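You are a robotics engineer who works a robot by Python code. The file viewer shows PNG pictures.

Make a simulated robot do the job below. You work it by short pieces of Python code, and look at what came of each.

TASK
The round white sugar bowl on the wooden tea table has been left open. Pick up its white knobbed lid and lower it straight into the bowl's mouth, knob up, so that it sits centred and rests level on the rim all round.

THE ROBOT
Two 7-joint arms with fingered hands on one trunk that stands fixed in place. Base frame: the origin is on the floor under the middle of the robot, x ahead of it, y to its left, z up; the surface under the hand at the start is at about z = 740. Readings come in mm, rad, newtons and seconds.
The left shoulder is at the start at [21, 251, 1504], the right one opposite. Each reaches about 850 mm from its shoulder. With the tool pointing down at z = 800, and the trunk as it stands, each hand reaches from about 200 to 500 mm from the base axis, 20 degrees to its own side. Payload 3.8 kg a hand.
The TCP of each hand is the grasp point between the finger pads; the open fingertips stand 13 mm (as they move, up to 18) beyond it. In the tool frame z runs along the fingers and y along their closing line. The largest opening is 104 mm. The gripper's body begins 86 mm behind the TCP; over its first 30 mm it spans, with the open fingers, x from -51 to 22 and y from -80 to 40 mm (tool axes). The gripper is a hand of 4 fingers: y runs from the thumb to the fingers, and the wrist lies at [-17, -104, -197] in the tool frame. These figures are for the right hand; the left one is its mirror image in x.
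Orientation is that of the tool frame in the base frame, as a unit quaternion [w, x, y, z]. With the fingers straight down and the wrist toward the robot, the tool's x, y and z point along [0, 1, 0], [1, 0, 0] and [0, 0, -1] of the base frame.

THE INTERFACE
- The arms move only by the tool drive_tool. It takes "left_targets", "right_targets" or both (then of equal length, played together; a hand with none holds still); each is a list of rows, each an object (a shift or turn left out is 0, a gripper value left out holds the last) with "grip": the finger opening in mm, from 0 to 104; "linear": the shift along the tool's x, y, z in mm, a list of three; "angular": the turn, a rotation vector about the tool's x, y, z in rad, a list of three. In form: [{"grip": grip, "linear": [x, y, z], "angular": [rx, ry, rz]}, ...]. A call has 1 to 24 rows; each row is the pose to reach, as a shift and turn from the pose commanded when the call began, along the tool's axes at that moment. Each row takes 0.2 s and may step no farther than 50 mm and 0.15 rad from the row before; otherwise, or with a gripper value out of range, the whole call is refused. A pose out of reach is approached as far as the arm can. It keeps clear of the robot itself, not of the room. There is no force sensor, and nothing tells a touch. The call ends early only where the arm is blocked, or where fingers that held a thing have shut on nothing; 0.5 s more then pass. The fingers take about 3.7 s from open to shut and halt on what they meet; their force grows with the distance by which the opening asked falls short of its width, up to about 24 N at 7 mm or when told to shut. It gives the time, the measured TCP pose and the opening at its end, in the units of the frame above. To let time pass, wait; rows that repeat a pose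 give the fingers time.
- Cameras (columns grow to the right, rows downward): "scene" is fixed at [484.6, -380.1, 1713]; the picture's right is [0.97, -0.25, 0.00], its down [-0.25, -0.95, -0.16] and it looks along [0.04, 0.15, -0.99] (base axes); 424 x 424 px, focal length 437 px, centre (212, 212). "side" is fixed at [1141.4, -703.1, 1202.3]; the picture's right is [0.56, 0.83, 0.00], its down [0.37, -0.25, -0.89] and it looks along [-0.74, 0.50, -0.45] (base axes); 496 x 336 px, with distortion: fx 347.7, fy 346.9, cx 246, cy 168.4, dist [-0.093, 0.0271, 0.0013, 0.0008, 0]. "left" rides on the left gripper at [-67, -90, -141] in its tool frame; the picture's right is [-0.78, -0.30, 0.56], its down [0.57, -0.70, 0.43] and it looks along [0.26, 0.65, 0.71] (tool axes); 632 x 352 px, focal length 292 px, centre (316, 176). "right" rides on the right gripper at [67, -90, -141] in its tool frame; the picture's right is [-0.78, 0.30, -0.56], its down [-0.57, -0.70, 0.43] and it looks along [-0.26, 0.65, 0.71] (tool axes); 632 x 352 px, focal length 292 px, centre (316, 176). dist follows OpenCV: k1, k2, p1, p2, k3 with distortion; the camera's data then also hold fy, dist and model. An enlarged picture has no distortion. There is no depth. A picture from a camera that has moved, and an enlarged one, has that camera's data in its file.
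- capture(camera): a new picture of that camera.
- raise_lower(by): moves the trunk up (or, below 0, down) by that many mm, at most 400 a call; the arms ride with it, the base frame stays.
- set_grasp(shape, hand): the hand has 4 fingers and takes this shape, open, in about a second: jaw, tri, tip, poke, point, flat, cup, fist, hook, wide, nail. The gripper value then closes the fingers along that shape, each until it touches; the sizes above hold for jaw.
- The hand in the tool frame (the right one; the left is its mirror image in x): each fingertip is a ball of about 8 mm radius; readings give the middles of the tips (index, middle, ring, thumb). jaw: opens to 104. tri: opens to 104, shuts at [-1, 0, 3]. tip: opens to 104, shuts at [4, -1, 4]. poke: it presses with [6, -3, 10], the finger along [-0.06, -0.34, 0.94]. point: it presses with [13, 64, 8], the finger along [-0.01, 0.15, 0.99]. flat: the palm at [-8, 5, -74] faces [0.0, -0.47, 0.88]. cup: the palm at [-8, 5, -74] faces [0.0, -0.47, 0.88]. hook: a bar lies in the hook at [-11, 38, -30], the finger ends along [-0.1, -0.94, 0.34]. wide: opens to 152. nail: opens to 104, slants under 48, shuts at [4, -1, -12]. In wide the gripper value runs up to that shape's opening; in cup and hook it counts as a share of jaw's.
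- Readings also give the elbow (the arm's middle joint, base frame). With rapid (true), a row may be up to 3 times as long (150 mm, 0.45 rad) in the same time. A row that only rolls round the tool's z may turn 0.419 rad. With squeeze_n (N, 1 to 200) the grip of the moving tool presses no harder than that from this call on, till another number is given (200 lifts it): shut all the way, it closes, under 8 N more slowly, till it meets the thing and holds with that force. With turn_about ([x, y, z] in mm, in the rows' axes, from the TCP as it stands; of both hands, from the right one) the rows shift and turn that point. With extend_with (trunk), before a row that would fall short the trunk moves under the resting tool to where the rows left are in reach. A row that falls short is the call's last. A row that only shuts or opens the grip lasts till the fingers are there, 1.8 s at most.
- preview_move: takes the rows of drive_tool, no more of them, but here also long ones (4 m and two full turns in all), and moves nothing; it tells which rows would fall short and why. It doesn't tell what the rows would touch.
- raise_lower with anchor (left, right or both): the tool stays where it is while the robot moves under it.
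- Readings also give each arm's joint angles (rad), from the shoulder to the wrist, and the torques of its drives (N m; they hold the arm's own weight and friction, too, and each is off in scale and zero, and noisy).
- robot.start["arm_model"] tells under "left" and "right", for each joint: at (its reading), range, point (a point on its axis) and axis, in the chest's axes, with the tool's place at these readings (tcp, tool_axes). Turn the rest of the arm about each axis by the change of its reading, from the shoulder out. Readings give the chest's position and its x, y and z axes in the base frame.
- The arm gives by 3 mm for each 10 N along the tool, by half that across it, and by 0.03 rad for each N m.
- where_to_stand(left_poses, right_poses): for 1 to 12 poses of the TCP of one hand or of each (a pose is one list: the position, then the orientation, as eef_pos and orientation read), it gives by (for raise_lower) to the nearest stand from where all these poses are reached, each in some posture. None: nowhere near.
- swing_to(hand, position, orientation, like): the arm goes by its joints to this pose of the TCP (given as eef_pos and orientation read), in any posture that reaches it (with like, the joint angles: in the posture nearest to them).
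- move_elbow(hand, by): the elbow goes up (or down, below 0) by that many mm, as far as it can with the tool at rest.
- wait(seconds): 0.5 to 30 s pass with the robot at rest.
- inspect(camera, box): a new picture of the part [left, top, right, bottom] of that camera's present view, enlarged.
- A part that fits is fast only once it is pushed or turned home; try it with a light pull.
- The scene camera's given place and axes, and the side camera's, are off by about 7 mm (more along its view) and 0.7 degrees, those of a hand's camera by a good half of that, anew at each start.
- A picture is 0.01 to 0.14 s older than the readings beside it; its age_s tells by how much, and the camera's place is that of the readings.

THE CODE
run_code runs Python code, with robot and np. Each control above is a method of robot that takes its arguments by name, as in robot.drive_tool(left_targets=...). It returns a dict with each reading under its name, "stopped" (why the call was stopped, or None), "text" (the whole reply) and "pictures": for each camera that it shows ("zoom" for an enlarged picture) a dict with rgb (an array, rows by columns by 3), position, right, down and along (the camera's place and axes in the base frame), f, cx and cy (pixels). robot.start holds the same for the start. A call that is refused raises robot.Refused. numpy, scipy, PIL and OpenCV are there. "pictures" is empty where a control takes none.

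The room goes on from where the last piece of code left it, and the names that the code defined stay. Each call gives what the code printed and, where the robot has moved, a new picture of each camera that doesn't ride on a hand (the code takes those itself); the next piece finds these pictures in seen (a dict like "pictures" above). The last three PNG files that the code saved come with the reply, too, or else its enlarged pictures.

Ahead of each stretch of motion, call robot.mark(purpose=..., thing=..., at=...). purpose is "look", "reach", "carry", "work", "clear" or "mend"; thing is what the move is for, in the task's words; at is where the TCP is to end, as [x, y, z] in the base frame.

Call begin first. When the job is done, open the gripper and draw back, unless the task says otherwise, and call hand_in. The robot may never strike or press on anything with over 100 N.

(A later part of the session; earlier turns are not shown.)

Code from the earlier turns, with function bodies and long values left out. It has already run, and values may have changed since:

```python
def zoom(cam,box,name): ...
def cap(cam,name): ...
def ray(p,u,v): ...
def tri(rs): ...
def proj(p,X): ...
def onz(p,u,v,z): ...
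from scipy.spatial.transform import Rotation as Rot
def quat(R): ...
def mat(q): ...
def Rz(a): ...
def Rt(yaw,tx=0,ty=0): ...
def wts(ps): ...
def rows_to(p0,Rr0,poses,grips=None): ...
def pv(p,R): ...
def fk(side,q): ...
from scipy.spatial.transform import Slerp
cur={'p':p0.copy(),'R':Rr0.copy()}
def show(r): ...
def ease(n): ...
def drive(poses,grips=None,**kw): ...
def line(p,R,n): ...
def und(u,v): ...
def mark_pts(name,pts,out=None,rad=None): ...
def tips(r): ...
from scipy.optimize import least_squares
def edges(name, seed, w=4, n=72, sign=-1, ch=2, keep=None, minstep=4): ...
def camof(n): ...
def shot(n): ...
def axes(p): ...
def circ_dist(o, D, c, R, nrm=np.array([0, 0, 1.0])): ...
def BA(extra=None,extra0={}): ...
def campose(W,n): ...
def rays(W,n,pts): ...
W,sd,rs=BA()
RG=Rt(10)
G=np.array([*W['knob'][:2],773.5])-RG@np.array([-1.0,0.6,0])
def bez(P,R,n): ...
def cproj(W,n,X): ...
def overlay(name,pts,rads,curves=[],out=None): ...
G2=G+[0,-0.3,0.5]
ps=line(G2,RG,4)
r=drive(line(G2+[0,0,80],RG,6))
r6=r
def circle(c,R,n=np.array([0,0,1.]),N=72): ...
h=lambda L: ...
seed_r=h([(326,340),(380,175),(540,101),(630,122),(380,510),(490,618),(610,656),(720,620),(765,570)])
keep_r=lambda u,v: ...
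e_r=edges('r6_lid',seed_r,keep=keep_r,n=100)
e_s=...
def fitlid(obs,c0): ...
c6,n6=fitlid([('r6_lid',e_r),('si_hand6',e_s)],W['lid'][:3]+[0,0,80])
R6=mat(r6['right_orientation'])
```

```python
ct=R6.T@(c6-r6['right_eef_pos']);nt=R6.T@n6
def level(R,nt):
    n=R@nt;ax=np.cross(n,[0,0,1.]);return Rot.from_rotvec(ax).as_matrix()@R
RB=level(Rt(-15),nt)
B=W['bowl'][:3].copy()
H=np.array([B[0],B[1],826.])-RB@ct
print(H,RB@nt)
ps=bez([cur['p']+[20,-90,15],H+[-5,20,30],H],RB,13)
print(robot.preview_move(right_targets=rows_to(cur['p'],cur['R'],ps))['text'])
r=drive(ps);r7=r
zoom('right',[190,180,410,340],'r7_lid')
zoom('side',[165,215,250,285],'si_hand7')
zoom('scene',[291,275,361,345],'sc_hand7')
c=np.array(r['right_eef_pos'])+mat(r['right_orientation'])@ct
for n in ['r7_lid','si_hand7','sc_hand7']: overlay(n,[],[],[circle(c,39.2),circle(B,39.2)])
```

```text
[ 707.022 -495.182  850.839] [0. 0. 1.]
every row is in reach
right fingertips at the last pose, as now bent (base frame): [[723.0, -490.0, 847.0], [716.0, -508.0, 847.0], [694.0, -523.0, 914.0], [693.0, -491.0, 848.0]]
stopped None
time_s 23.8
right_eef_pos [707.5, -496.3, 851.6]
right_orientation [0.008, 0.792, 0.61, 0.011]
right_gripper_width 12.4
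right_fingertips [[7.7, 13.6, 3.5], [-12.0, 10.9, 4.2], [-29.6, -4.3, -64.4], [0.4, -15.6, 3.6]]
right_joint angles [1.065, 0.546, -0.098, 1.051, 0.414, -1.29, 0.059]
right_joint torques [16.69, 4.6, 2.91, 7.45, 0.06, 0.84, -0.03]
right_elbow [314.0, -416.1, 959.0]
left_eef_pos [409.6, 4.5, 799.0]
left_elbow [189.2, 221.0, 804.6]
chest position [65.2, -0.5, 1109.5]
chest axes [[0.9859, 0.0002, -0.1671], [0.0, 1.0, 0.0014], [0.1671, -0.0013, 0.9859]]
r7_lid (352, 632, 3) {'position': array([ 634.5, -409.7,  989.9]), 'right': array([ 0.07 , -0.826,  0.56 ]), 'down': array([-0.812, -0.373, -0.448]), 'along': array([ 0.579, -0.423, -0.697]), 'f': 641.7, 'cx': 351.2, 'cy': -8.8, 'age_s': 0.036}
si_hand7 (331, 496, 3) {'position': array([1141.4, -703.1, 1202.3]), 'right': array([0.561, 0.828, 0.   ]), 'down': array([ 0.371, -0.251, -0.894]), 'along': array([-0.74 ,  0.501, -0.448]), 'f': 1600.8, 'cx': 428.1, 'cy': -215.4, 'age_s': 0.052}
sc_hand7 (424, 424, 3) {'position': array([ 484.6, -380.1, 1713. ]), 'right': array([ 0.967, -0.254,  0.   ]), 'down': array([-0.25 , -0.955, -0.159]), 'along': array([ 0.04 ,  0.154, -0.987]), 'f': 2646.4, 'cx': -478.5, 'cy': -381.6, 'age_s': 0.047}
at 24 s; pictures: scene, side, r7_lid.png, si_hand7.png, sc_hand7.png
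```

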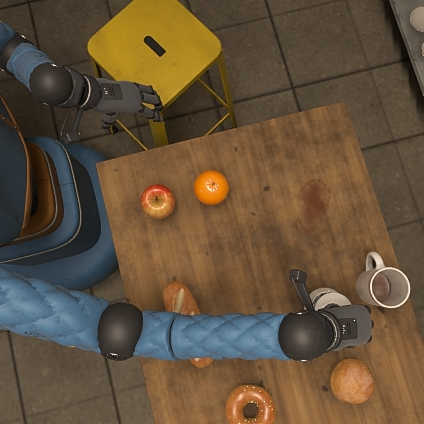

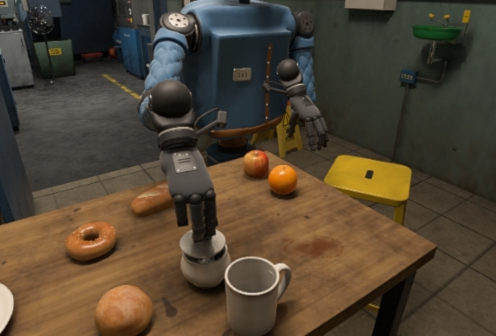

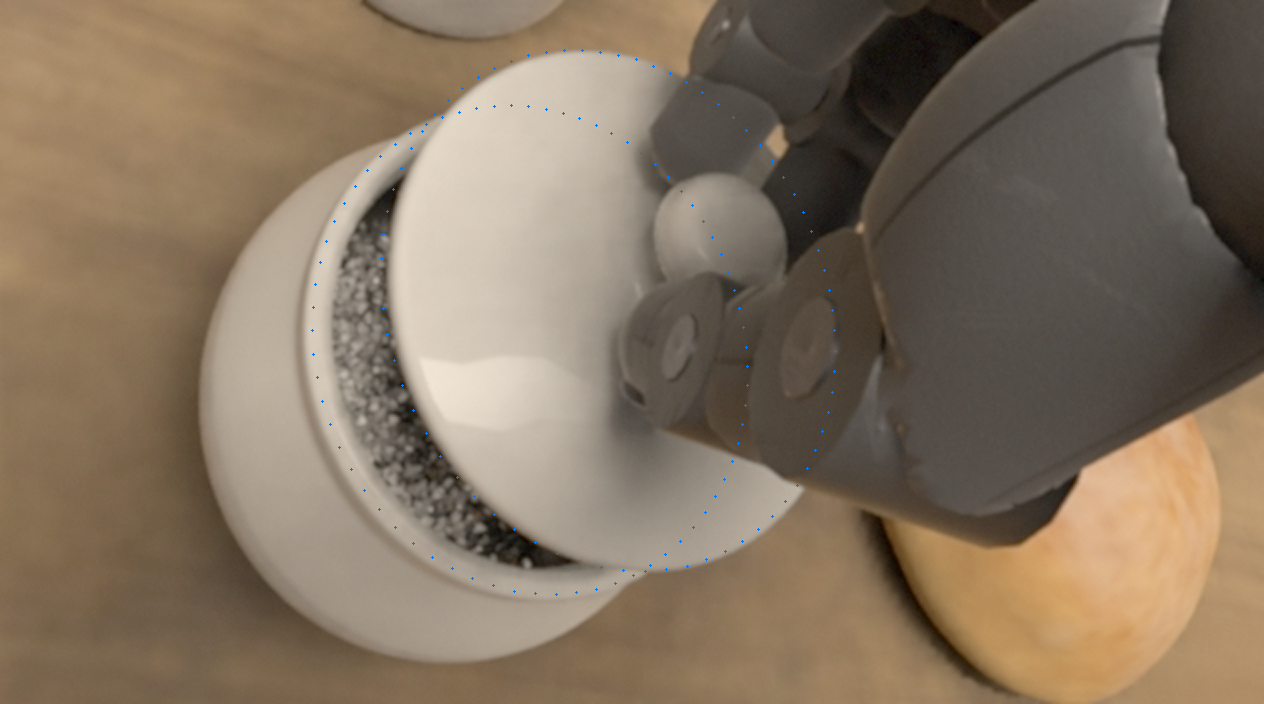

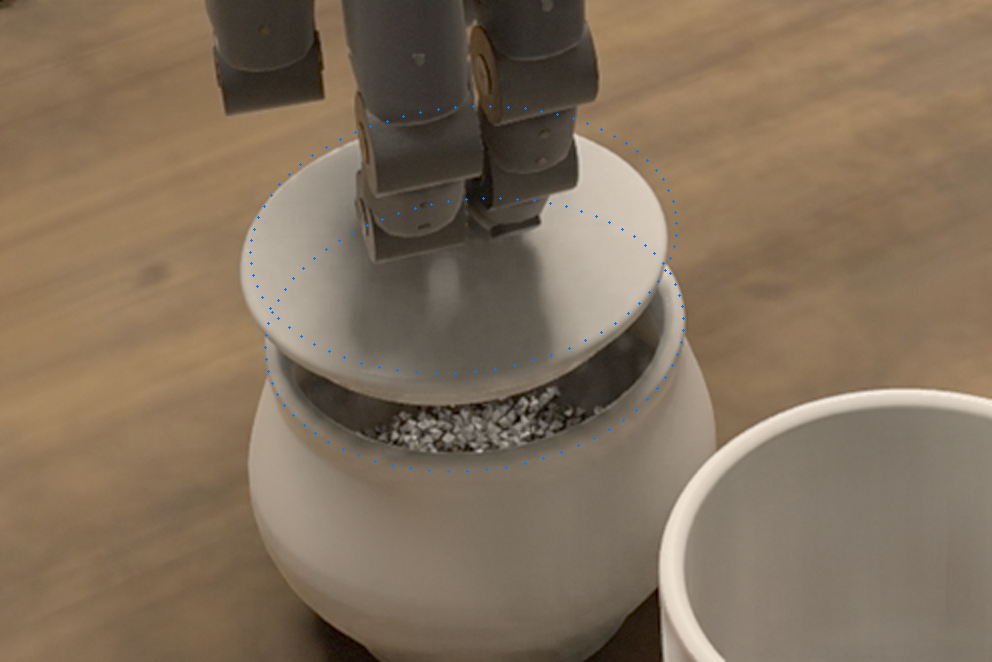

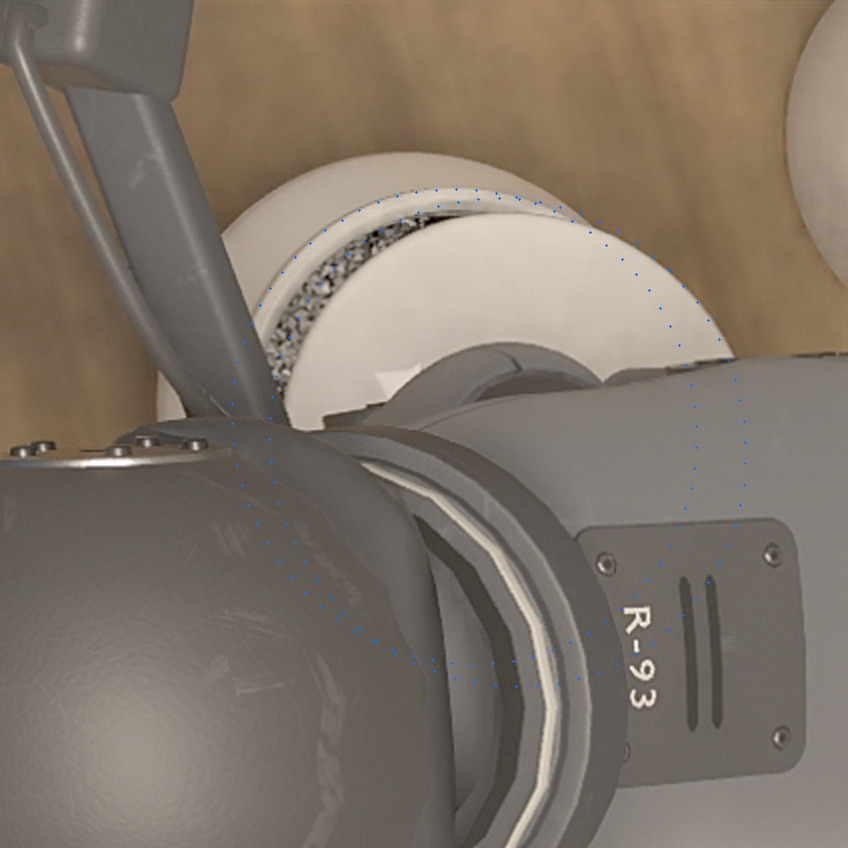

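```python
e_r=edges('r7_lid',h([(390,265),(440,120),(582,50),(680,76),(435,445),(540,543),(660,572),(740,545),(800,490)]),keep=lambda u,v:(u<330 or v>250) and not(55<v<90) and not(290<u<330 and v>250),n=100)
e_s=edges('si_hand7',h([(240,268),(275,195),(350,143),(585,138),(645,180),(668,240),(630,318),(290,352),(440,385)]),keep=lambda u,v:(u<175 and v<160) or (u>295 and v<128),n=140,minstep=2)
e_c=edges('sc_hand7',h([(286,400),(320,312),(400,240),(510,212),(620,240),(690,292),(730,352),(520,690),(750,460),(330,590)]),keep=lambda u,v:v<172 and not(235<u<300),n=140,w=5)
e_b=edges('r7_lid',[tuple(x) for x in cproj(W,'r7_lid',circle(B,34.6,N=12))[0]+[-2,1]],sign=1,keep=lambda u,v:(u<190 and v>105) or (v>200 and u<270),n=100,w=4)
print(len(e_r),len(e_s),len(e_c),len(e_b))
c7,n7=fitlid([('r7_lid',e_r),('si_hand7',e_s),('sc_hand7',e_c)],c)
def f(x):
    n=np.array([x[3],x[4],1]);n/=np.linalg.norm(n);out=[]
    for name,pts in [('r7_lid',e_r),('si_hand7',e_s),('sc_hand7',e_c)]:
        o,D=rays(W,name,pts)
        if name[0]=='r':o=o+x[5:8]
        out.append((circ_dist(o,D,x[:3],W['lid'][3],n)-1.3)/0.2)
    o,D=rays(W,'r7_lid',e_b);out.append((circ_dist(o+x[5:8],D,B,W['bowl'][3])+W['bowl'][4])/0.3)
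    out.append(x[5:8]/2);return np.concatenate(out)
s=least_squares(f,np.r_[c7,0,0,0,0,0],loss='soft_l1',x_scale='jac');print(s.x,np.sqrt(np.mean(s.fun**2)))
print('offset',c7-B,s.x[:3]-B)
for n in ['si_hand7','sc_hand7']: overlay(n,[],[],[circle(c7,39.2,n7),circle(c7-9.2*n7,32.5,n7)])
```

```text
55 55 36 23
lid [ 709.524 -499.289  825.623   -0.008    0.006    1.327   -1.408   -0.887] sd [0.057 0.037 0.092 0.004 0.003 0.103 0.101 0.229] rms mm 0.11976394144531627 tilt deg 0.5730874240957662
[ 709.44  -499.266  825.588   -0.009    0.007    1.167   -1.318   -0.851] 1.0617220810247217
offset [ 2.011 -4.024 21.975] [ 1.927 -4.001 21.94 ]
at 24 s; pictures: si_hand7.png, sc_hand7.png
```

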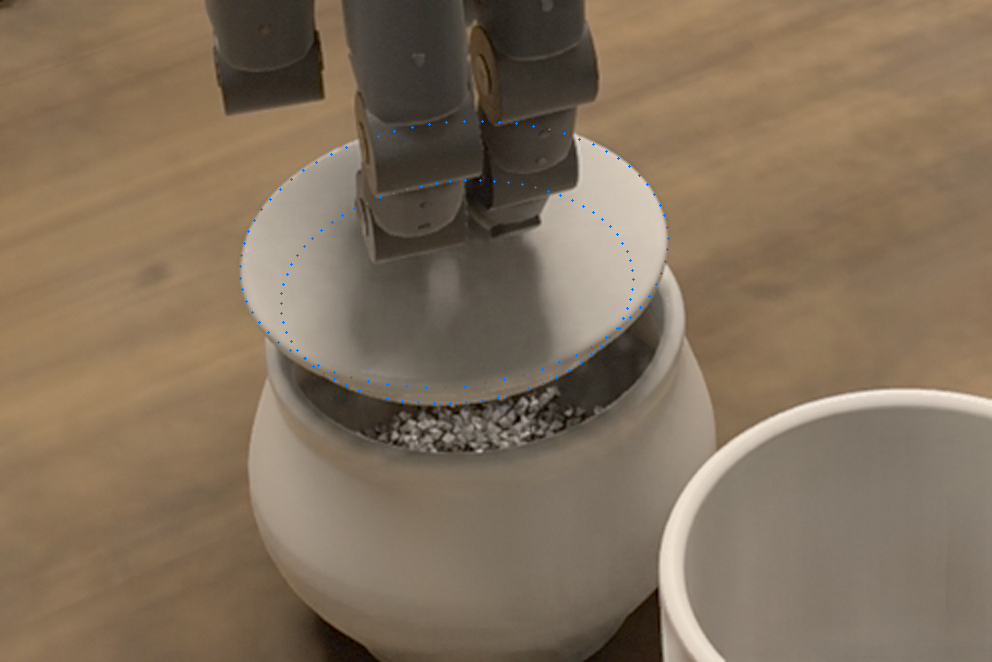

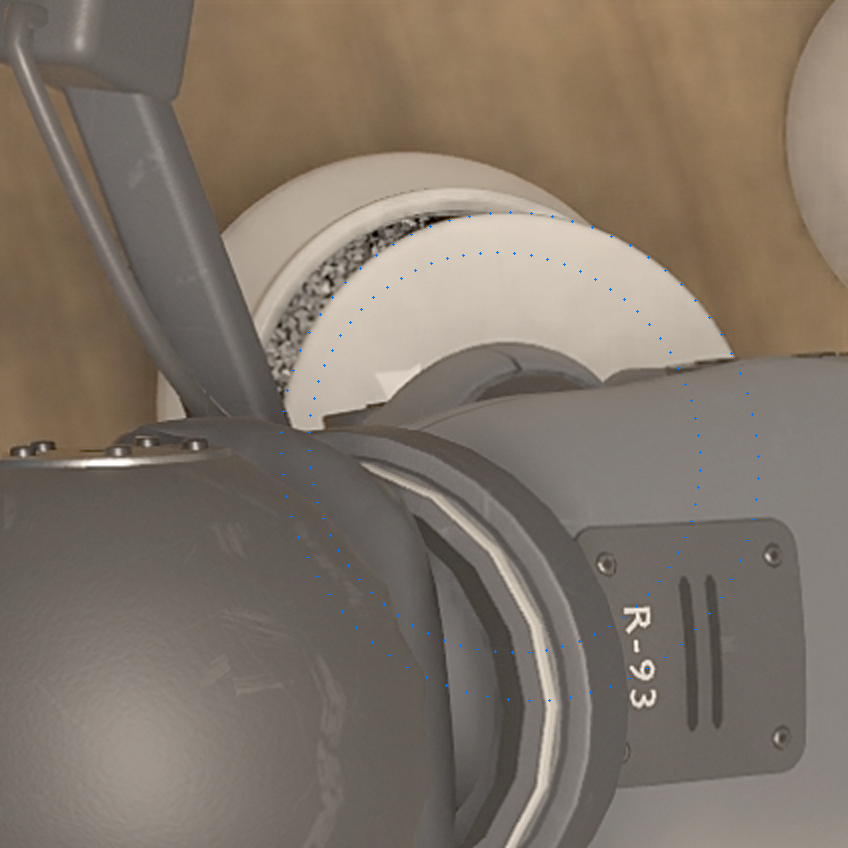

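```python
P=cur['p'].copy()
r=drive([(P+[-1.0,2.0,-2],RB),(P+[-2,4,-5],RB),(P+[-2,4,-8],RB)])
def track(tag,c0,n0=np.array([0,0,1.])):
    import io,contextlib
    with contextlib.redirect_stdout(io.StringIO()):
        zoom('right',[190,180,410,340],'r%s_lid'%tag)
        zoom('side',[165,215,250,285],'si_hand%s'%tag)
        zoom('scene',[291,275,361,345],'sc_hand%s'%tag)
    obs=[]
    nm='r%s_lid'%tag
    obs.append((nm,edges(nm,[tuple(x) for x in e_r],keep=lambda u,v:(u<330 or v>250) and not(50<v<90) and not(280<u<340 and v>250),n=100,w=3)))
    for nm,old,eo in [('si_hand%s'%tag,'si_hand7',e_s),('sc_hand%s'%tag,'sc_hand7',e_c)]:
        d=cproj(W,nm,c0)[0]-cproj(W,old,c7)[0];ref=eo+d
        obs.append((nm,edges(nm,[tuple(x) for x in cproj(W,nm,circle(c0,39.3,n0,N=16))[0]],keep=lambda u,v:np.min(np.linalg.norm(ref-[u,v],axis=1))<5,n=140,w=5,minstep=2)))
    print([len(o[1]) for o in obs])
    c,n=fitlid(obs,c0);print('offset',c-B)
    for nm,_ in obs: overlay(nm,[],[],[circle(c,39.2,n),circle(B,39.2,N=24)])
    return c,n
c8,n8=track('8',c7+[-2,4,-8])
```

```text
stopped None
time_s 24.7
right_eef_pos [705.0, -491.4, 842.4]
right_orientation [0.009, 0.792, 0.61, 0.011]
right_gripper_width 12.4
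right_fingertips [[7.7, 13.6, 3.5], [-12.0, 10.9, 4.2], [-29.6, -4.3, -64.4], [0.4, -15.6, 3.6]]
right_joint angles [1.038, 0.541, -0.098, 1.075, 0.41, -1.286, 0.073]
right_joint torques [16.7, 4.82, 3.1, 7.53, 0.09, 0.81, -0.1]
right_elbow [312.7, -414.5, 952.7]
left_eef_pos [409.6, 4.4, 799.0]
left_elbow [189.2, 221.0, 804.6]
chest position [65.2, -0.5, 1109.5]
chest axes [[0.9859, 0.0002, -0.1671], [0.0, 1.0, 0.0013], [0.1671, -0.0013, 0.9859]]
[51, 52, 38]
lid [ 707.733 -493.886  818.389   -0.006   -0.001    1.528   -1.337   -0.729] sd [0.051 0.037 0.098 0.004 0.003 0.103 0.114 0.234] rms mm 0.13753990502869115 tilt deg 0.3658193209271338
offset [ 0.22   1.38  14.741]
at 25 s; pictures: scene, side, r8_lid.png, si_hand8.png, sc_hand8.png
```

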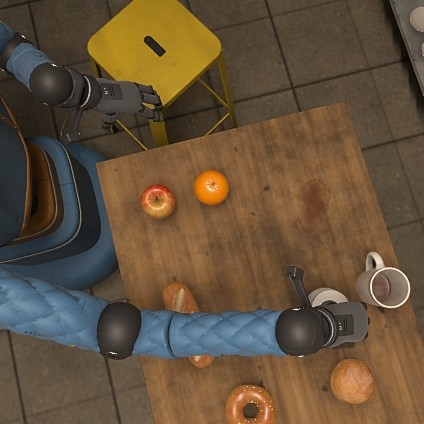

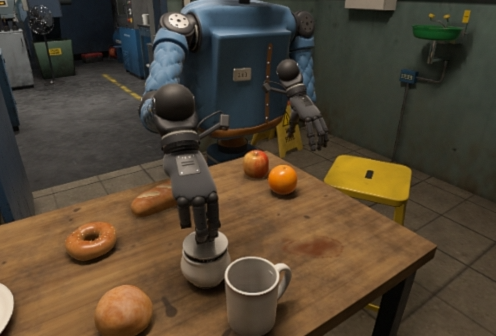

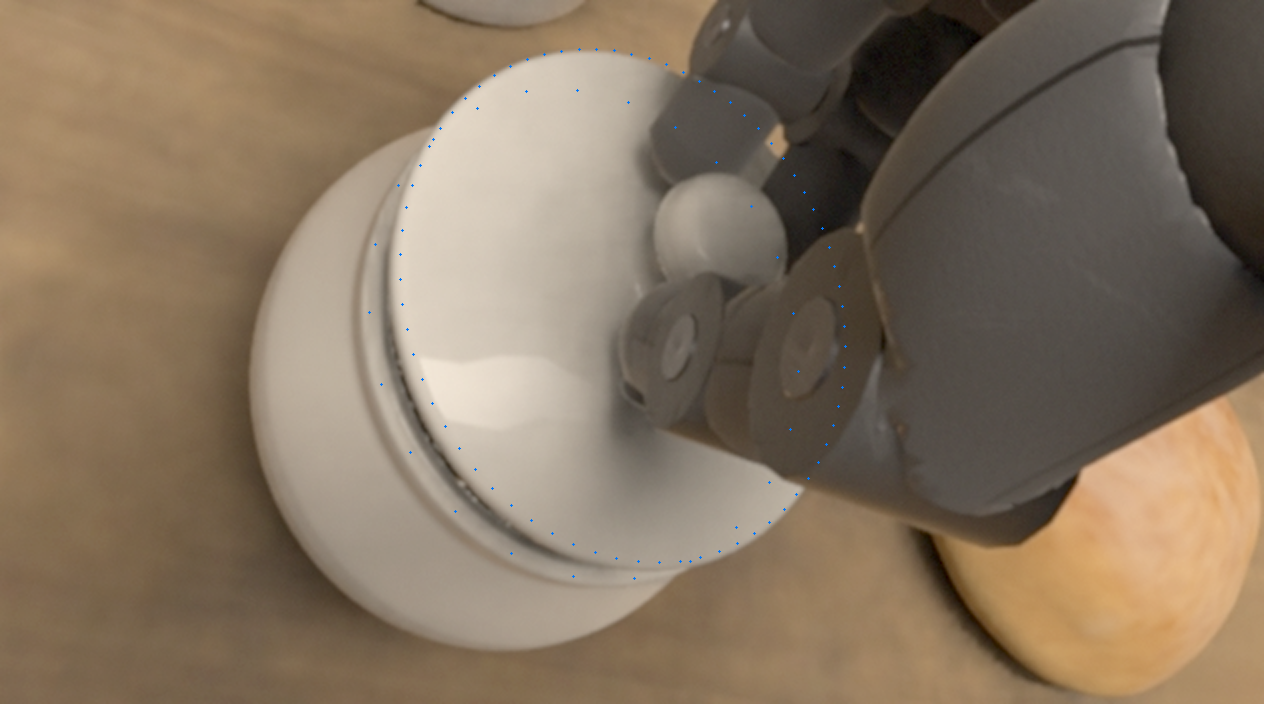

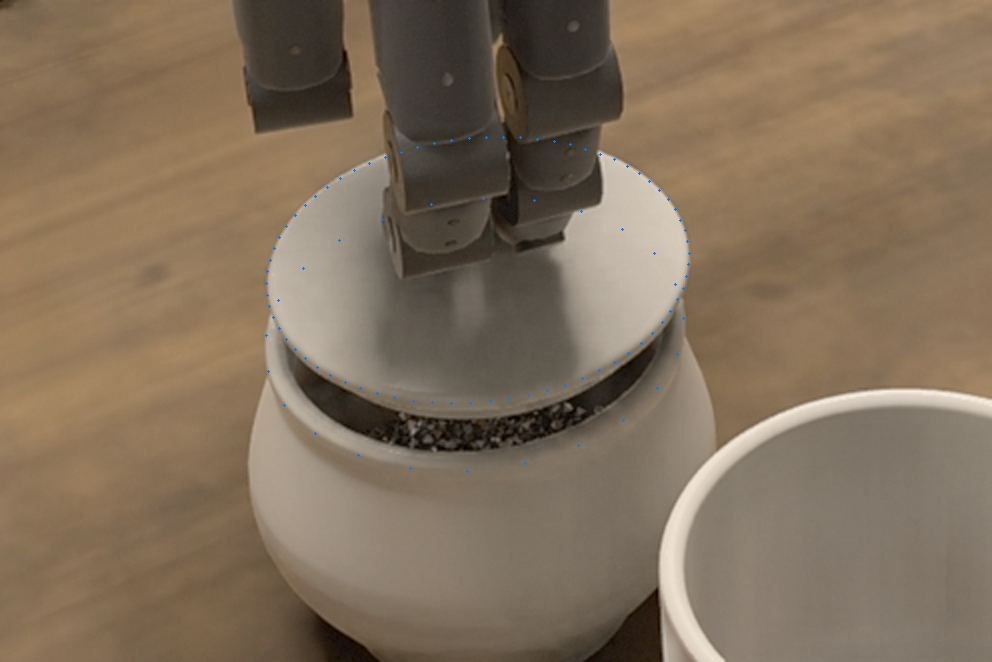

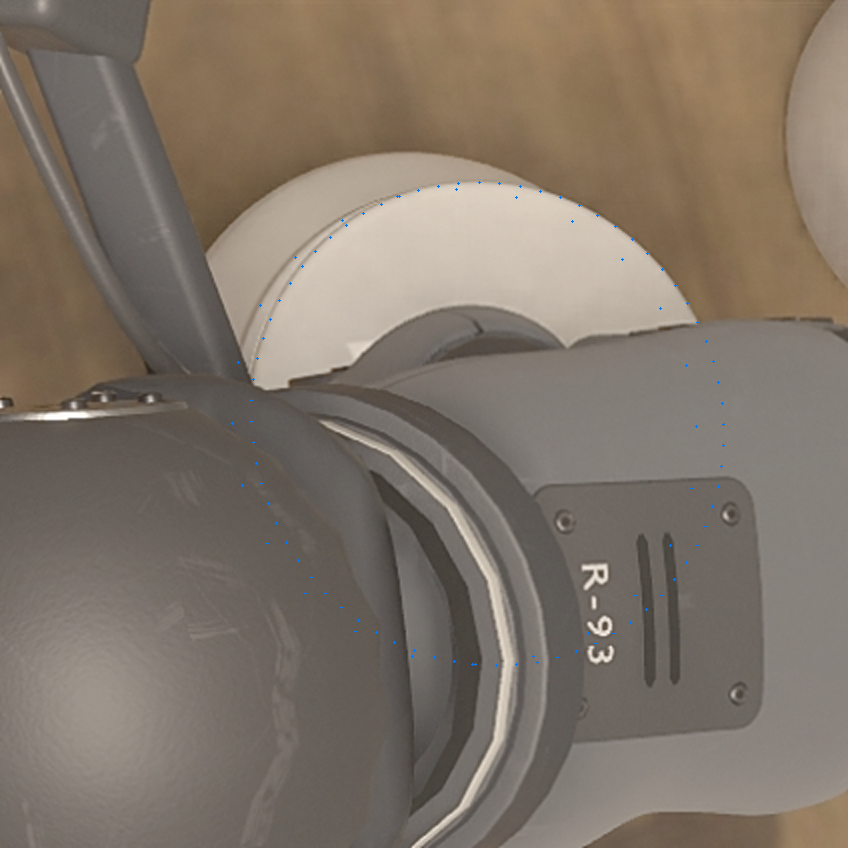

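```python
P=cur['p'].copy()
r=drive([(P+[-0.2,-0.7,-2.5],RB),(P+[-0.2,-0.9,-5.5],RB),(P+[-0.2,-0.9,-8.5],RB),(P+[-0.2,-0.9,-10.7],RB),(P+[-0.2,-0.9,-12],RB)])
c9,n9=track('9',B+[0,0.3,3.4])
```

```text
stopped None
time_s 25.9
right_eef_pos [705.4, -492.2, 831.6]
right_orientation [0.008, 0.792, 0.61, 0.011]
right_gripper_width 12.4
right_fingertips [[7.7, 13.6, 3.5], [-12.0, 10.9, 4.2], [-29.6, -4.3, -64.4], [0.4, -15.6, 3.6]]
right_joint angles [1.023, 0.538, -0.094, 1.061, 0.41, -1.258, 0.068]
right_joint torques [16.44, 5.01, 3.06, 6.27, 0.04, 0.81, -0.16]
right_elbow [310.1, -412.1, 946.6]
left_eef_pos [409.5, 4.5, 799.1]
left_elbow [189.2, 221.0, 804.6]
chest position [65.0, -0.4, 1109.6]
chest axes [[0.986, 0.0002, -0.1669], [0.0, 1.0, 0.0012], [0.1669, -0.0012, 0.986]]
[49, 56, 37]
lid [ 707.254 -494.631  806.475    0.006   -0.012    1.844   -0.273   -1.305] sd [0.059 0.036 0.103 0.003 0.003 0.108 0.109 0.242] rms mm 0.21780776315496708 tilt deg 0.7932433014155749
offset [-0.26   0.635  2.827]
at 26 s; pictures: scene, side, r9_lid.png, si_hand9.png, sc_hand9.png
```

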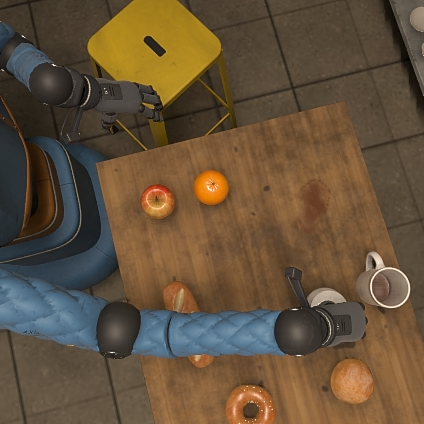

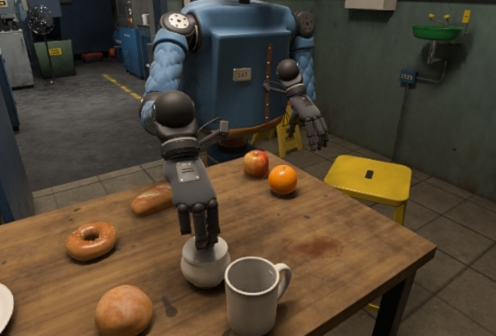

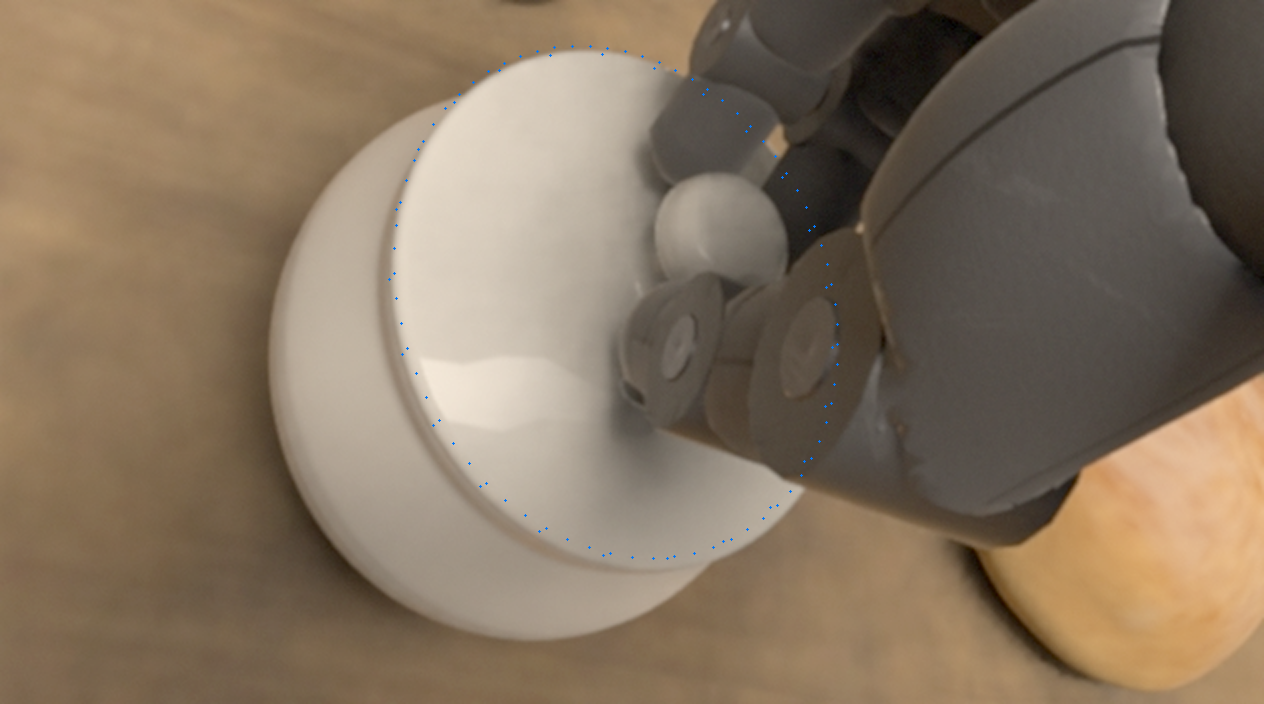

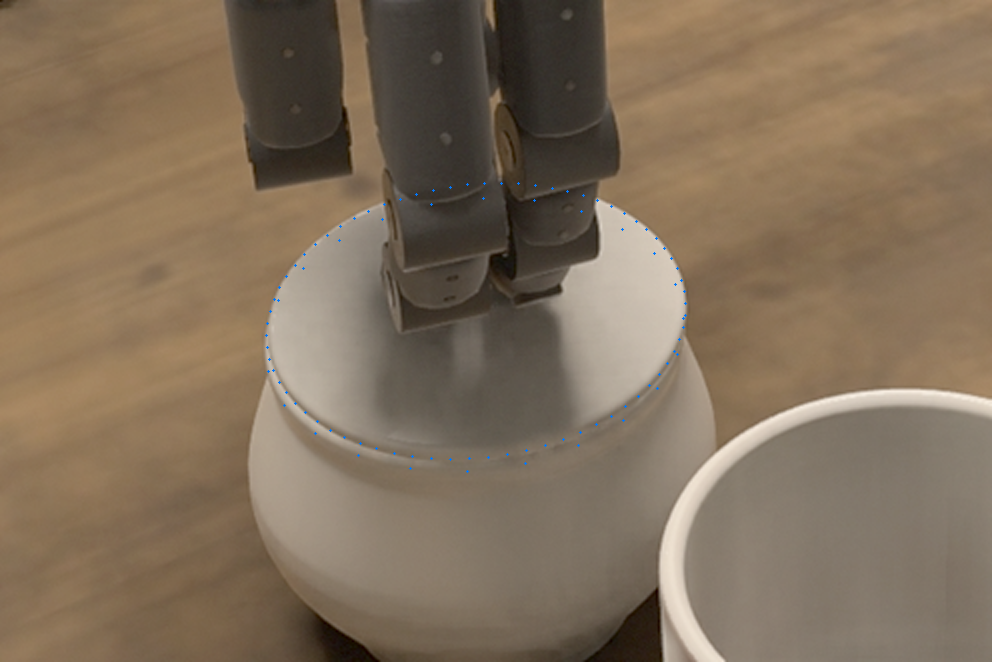

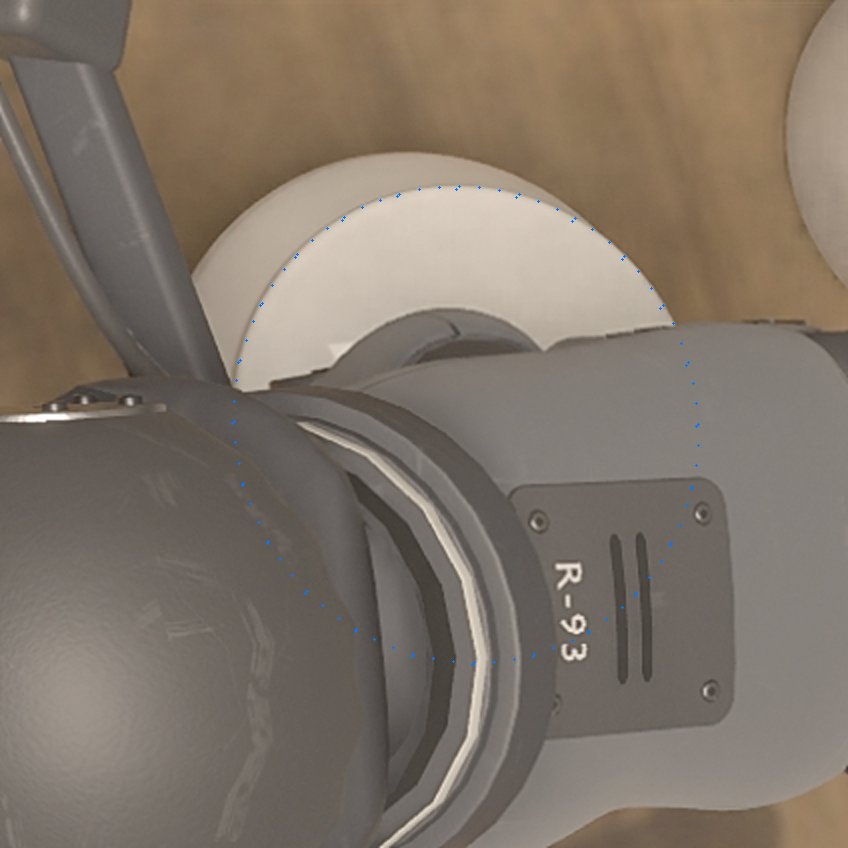

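```python
P=cur['p'].copy()
END=np.array([600,-410,925.])
robot.mark(purpose='clear',thing='white knobbed lid',at=[float(v) for v in END])
ps=[(P,RB)]+bez([P+[0,0,55],P+[-10,8,95],END],Rt(-10),10)
gr=[42,42,42,42,45,50,56,62,68,74,80]
print(robot.preview_move(right_targets=rows_to(cur['p'],cur['R'],ps,gr))['text'])
r=drive(ps,gr)
zoom('side',[165,215,250,285],'si_end')
zoom('scene',[291,275,361,345],'sc_end')
cap('right','r10');
```

```text
every row is in reach
right fingertips at the last pose, as now bent (base frame): [[616.0, -404.0, 921.0], [610.0, -422.0, 921.0], [591.0, -438.0, 989.0], [585.0, -406.0, 922.0]]
stopped None
time_s 29.6
right_eef_pos [600.1, -407.2, 923.9]
right_orientation [-0.001, 0.768, 0.641, -0.001]
right_gripper_width 79.1
right_fingertips [[11.0, 48.4, 4.0], [-11.5, 47.7, 3.5], [-30.1, -6.7, -54.0], [0.2, -48.9, 3.4]]
right_joint angles [0.85, 0.585, -0.028, 1.775, 0.49, -1.785, 0.258]
right_joint torques [14.06, 4.53, 3.79, 4.72, -0.02, 0.65, -0.17]
right_elbow [271.7, -426.6, 913.2]
left_eef_pos [409.6, 4.4, 799.0]
left_elbow [189.2, 221.0, 804.6]
chest position [64.8, -0.3, 1109.5]
chest axes [[0.986, 0.0002, -0.1668], [0.0, 1.0, 0.0011], [0.1668, -0.0011, 0.986]]
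si_end (331, 496, 3) {'position': array([1141.4, -703.1, 1202.3]), 'right': array([0.561, 0.828, 0.   ]), 'down': array([ 0.371, -0.251, -0.894]), 'along': array([-0.74 ,  0.501, -0.448]), 'f': 1600.8, 'cx': 428.1, 'cy': -215.4, 'age_s': 0.025}
sc_end (424, 424, 3) {'position': array([ 484.6, -380.1, 1713. ]), 'right': array([ 0.967, -0.254,  0.   ]), 'down': array([-0.25 , -0.955, -0.159]), 'along': array([ 0.04 ,  0.154, -0.987]), 'f': 2646.4, 'cx': -478.5, 'cy': -381.6, 'age_s': 0.053}
r10 (352, 632, 3) {'position': array([ 523.7, -325.5, 1065. ]), 'right': array([ 0.155, -0.817,  0.556]), 'down': array([-0.793, -0.438, -0.423]), 'along': array([ 0.589, -0.375, -0.716]), 'f': 291.7, 'cx': 316.0, 'cy': 176.0, 'age_s': 0.042}
at 30 s; pictures: scene, side, si_end.png, sc_end.png, r10.png
```

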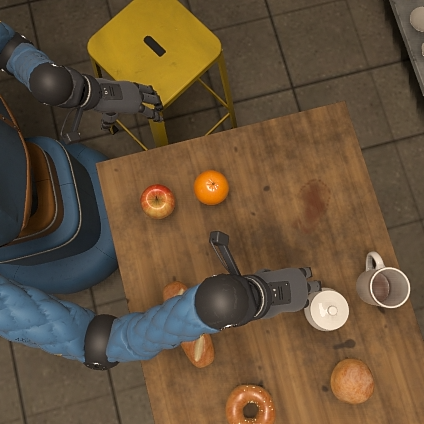

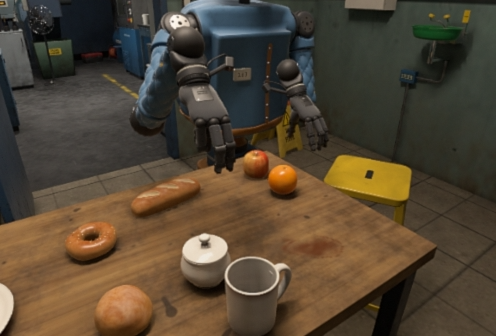

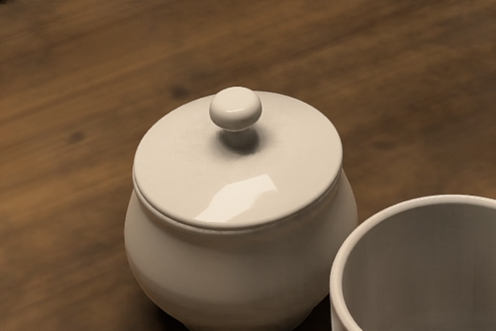

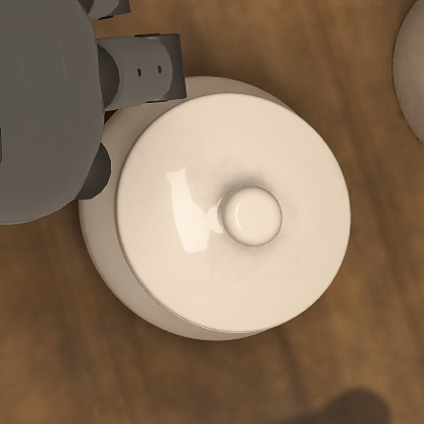

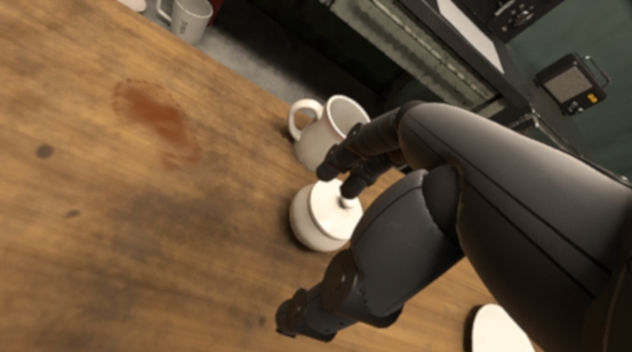

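```python
c0=B+[0,0,3]
obs=[]
for nm,keep in [('si_end',lambda u,v:v<160 and not 200<u<272),('sc_end',None)]:
    obs.append((nm,edges(nm,[tuple(x) for x in cproj(W,nm,circle(c0,39.3,N=16))[0]],keep=keep,n=100,w=4,minstep=2)))
c,n=fitlid(obs,c0);print('offset',c-B)
k=tri([(lambda o,D:(o,D[0]))(*rays(W,nm,[uv])) for nm,uv in [('si_end',(236,109)),('sc_end',(252,216))]])[0];print('knob',k-B)
```

```text
lid [ 707.353 -494.723  806.72    -0.002   -0.001    0.       0.       0.   ] sd [0.038 0.034 0.075 0.003 0.002 1.    1.    1.   ] rms mm 0.102225584434381 tilt deg 0.1353088124054532
offset [-0.16   0.543  3.072]
knob [-0.204  0.652 25.1  ]
at 30 s; pictures: none, as the robot has not moved
```

Request:
hand_in()

```text
Handed in.
```

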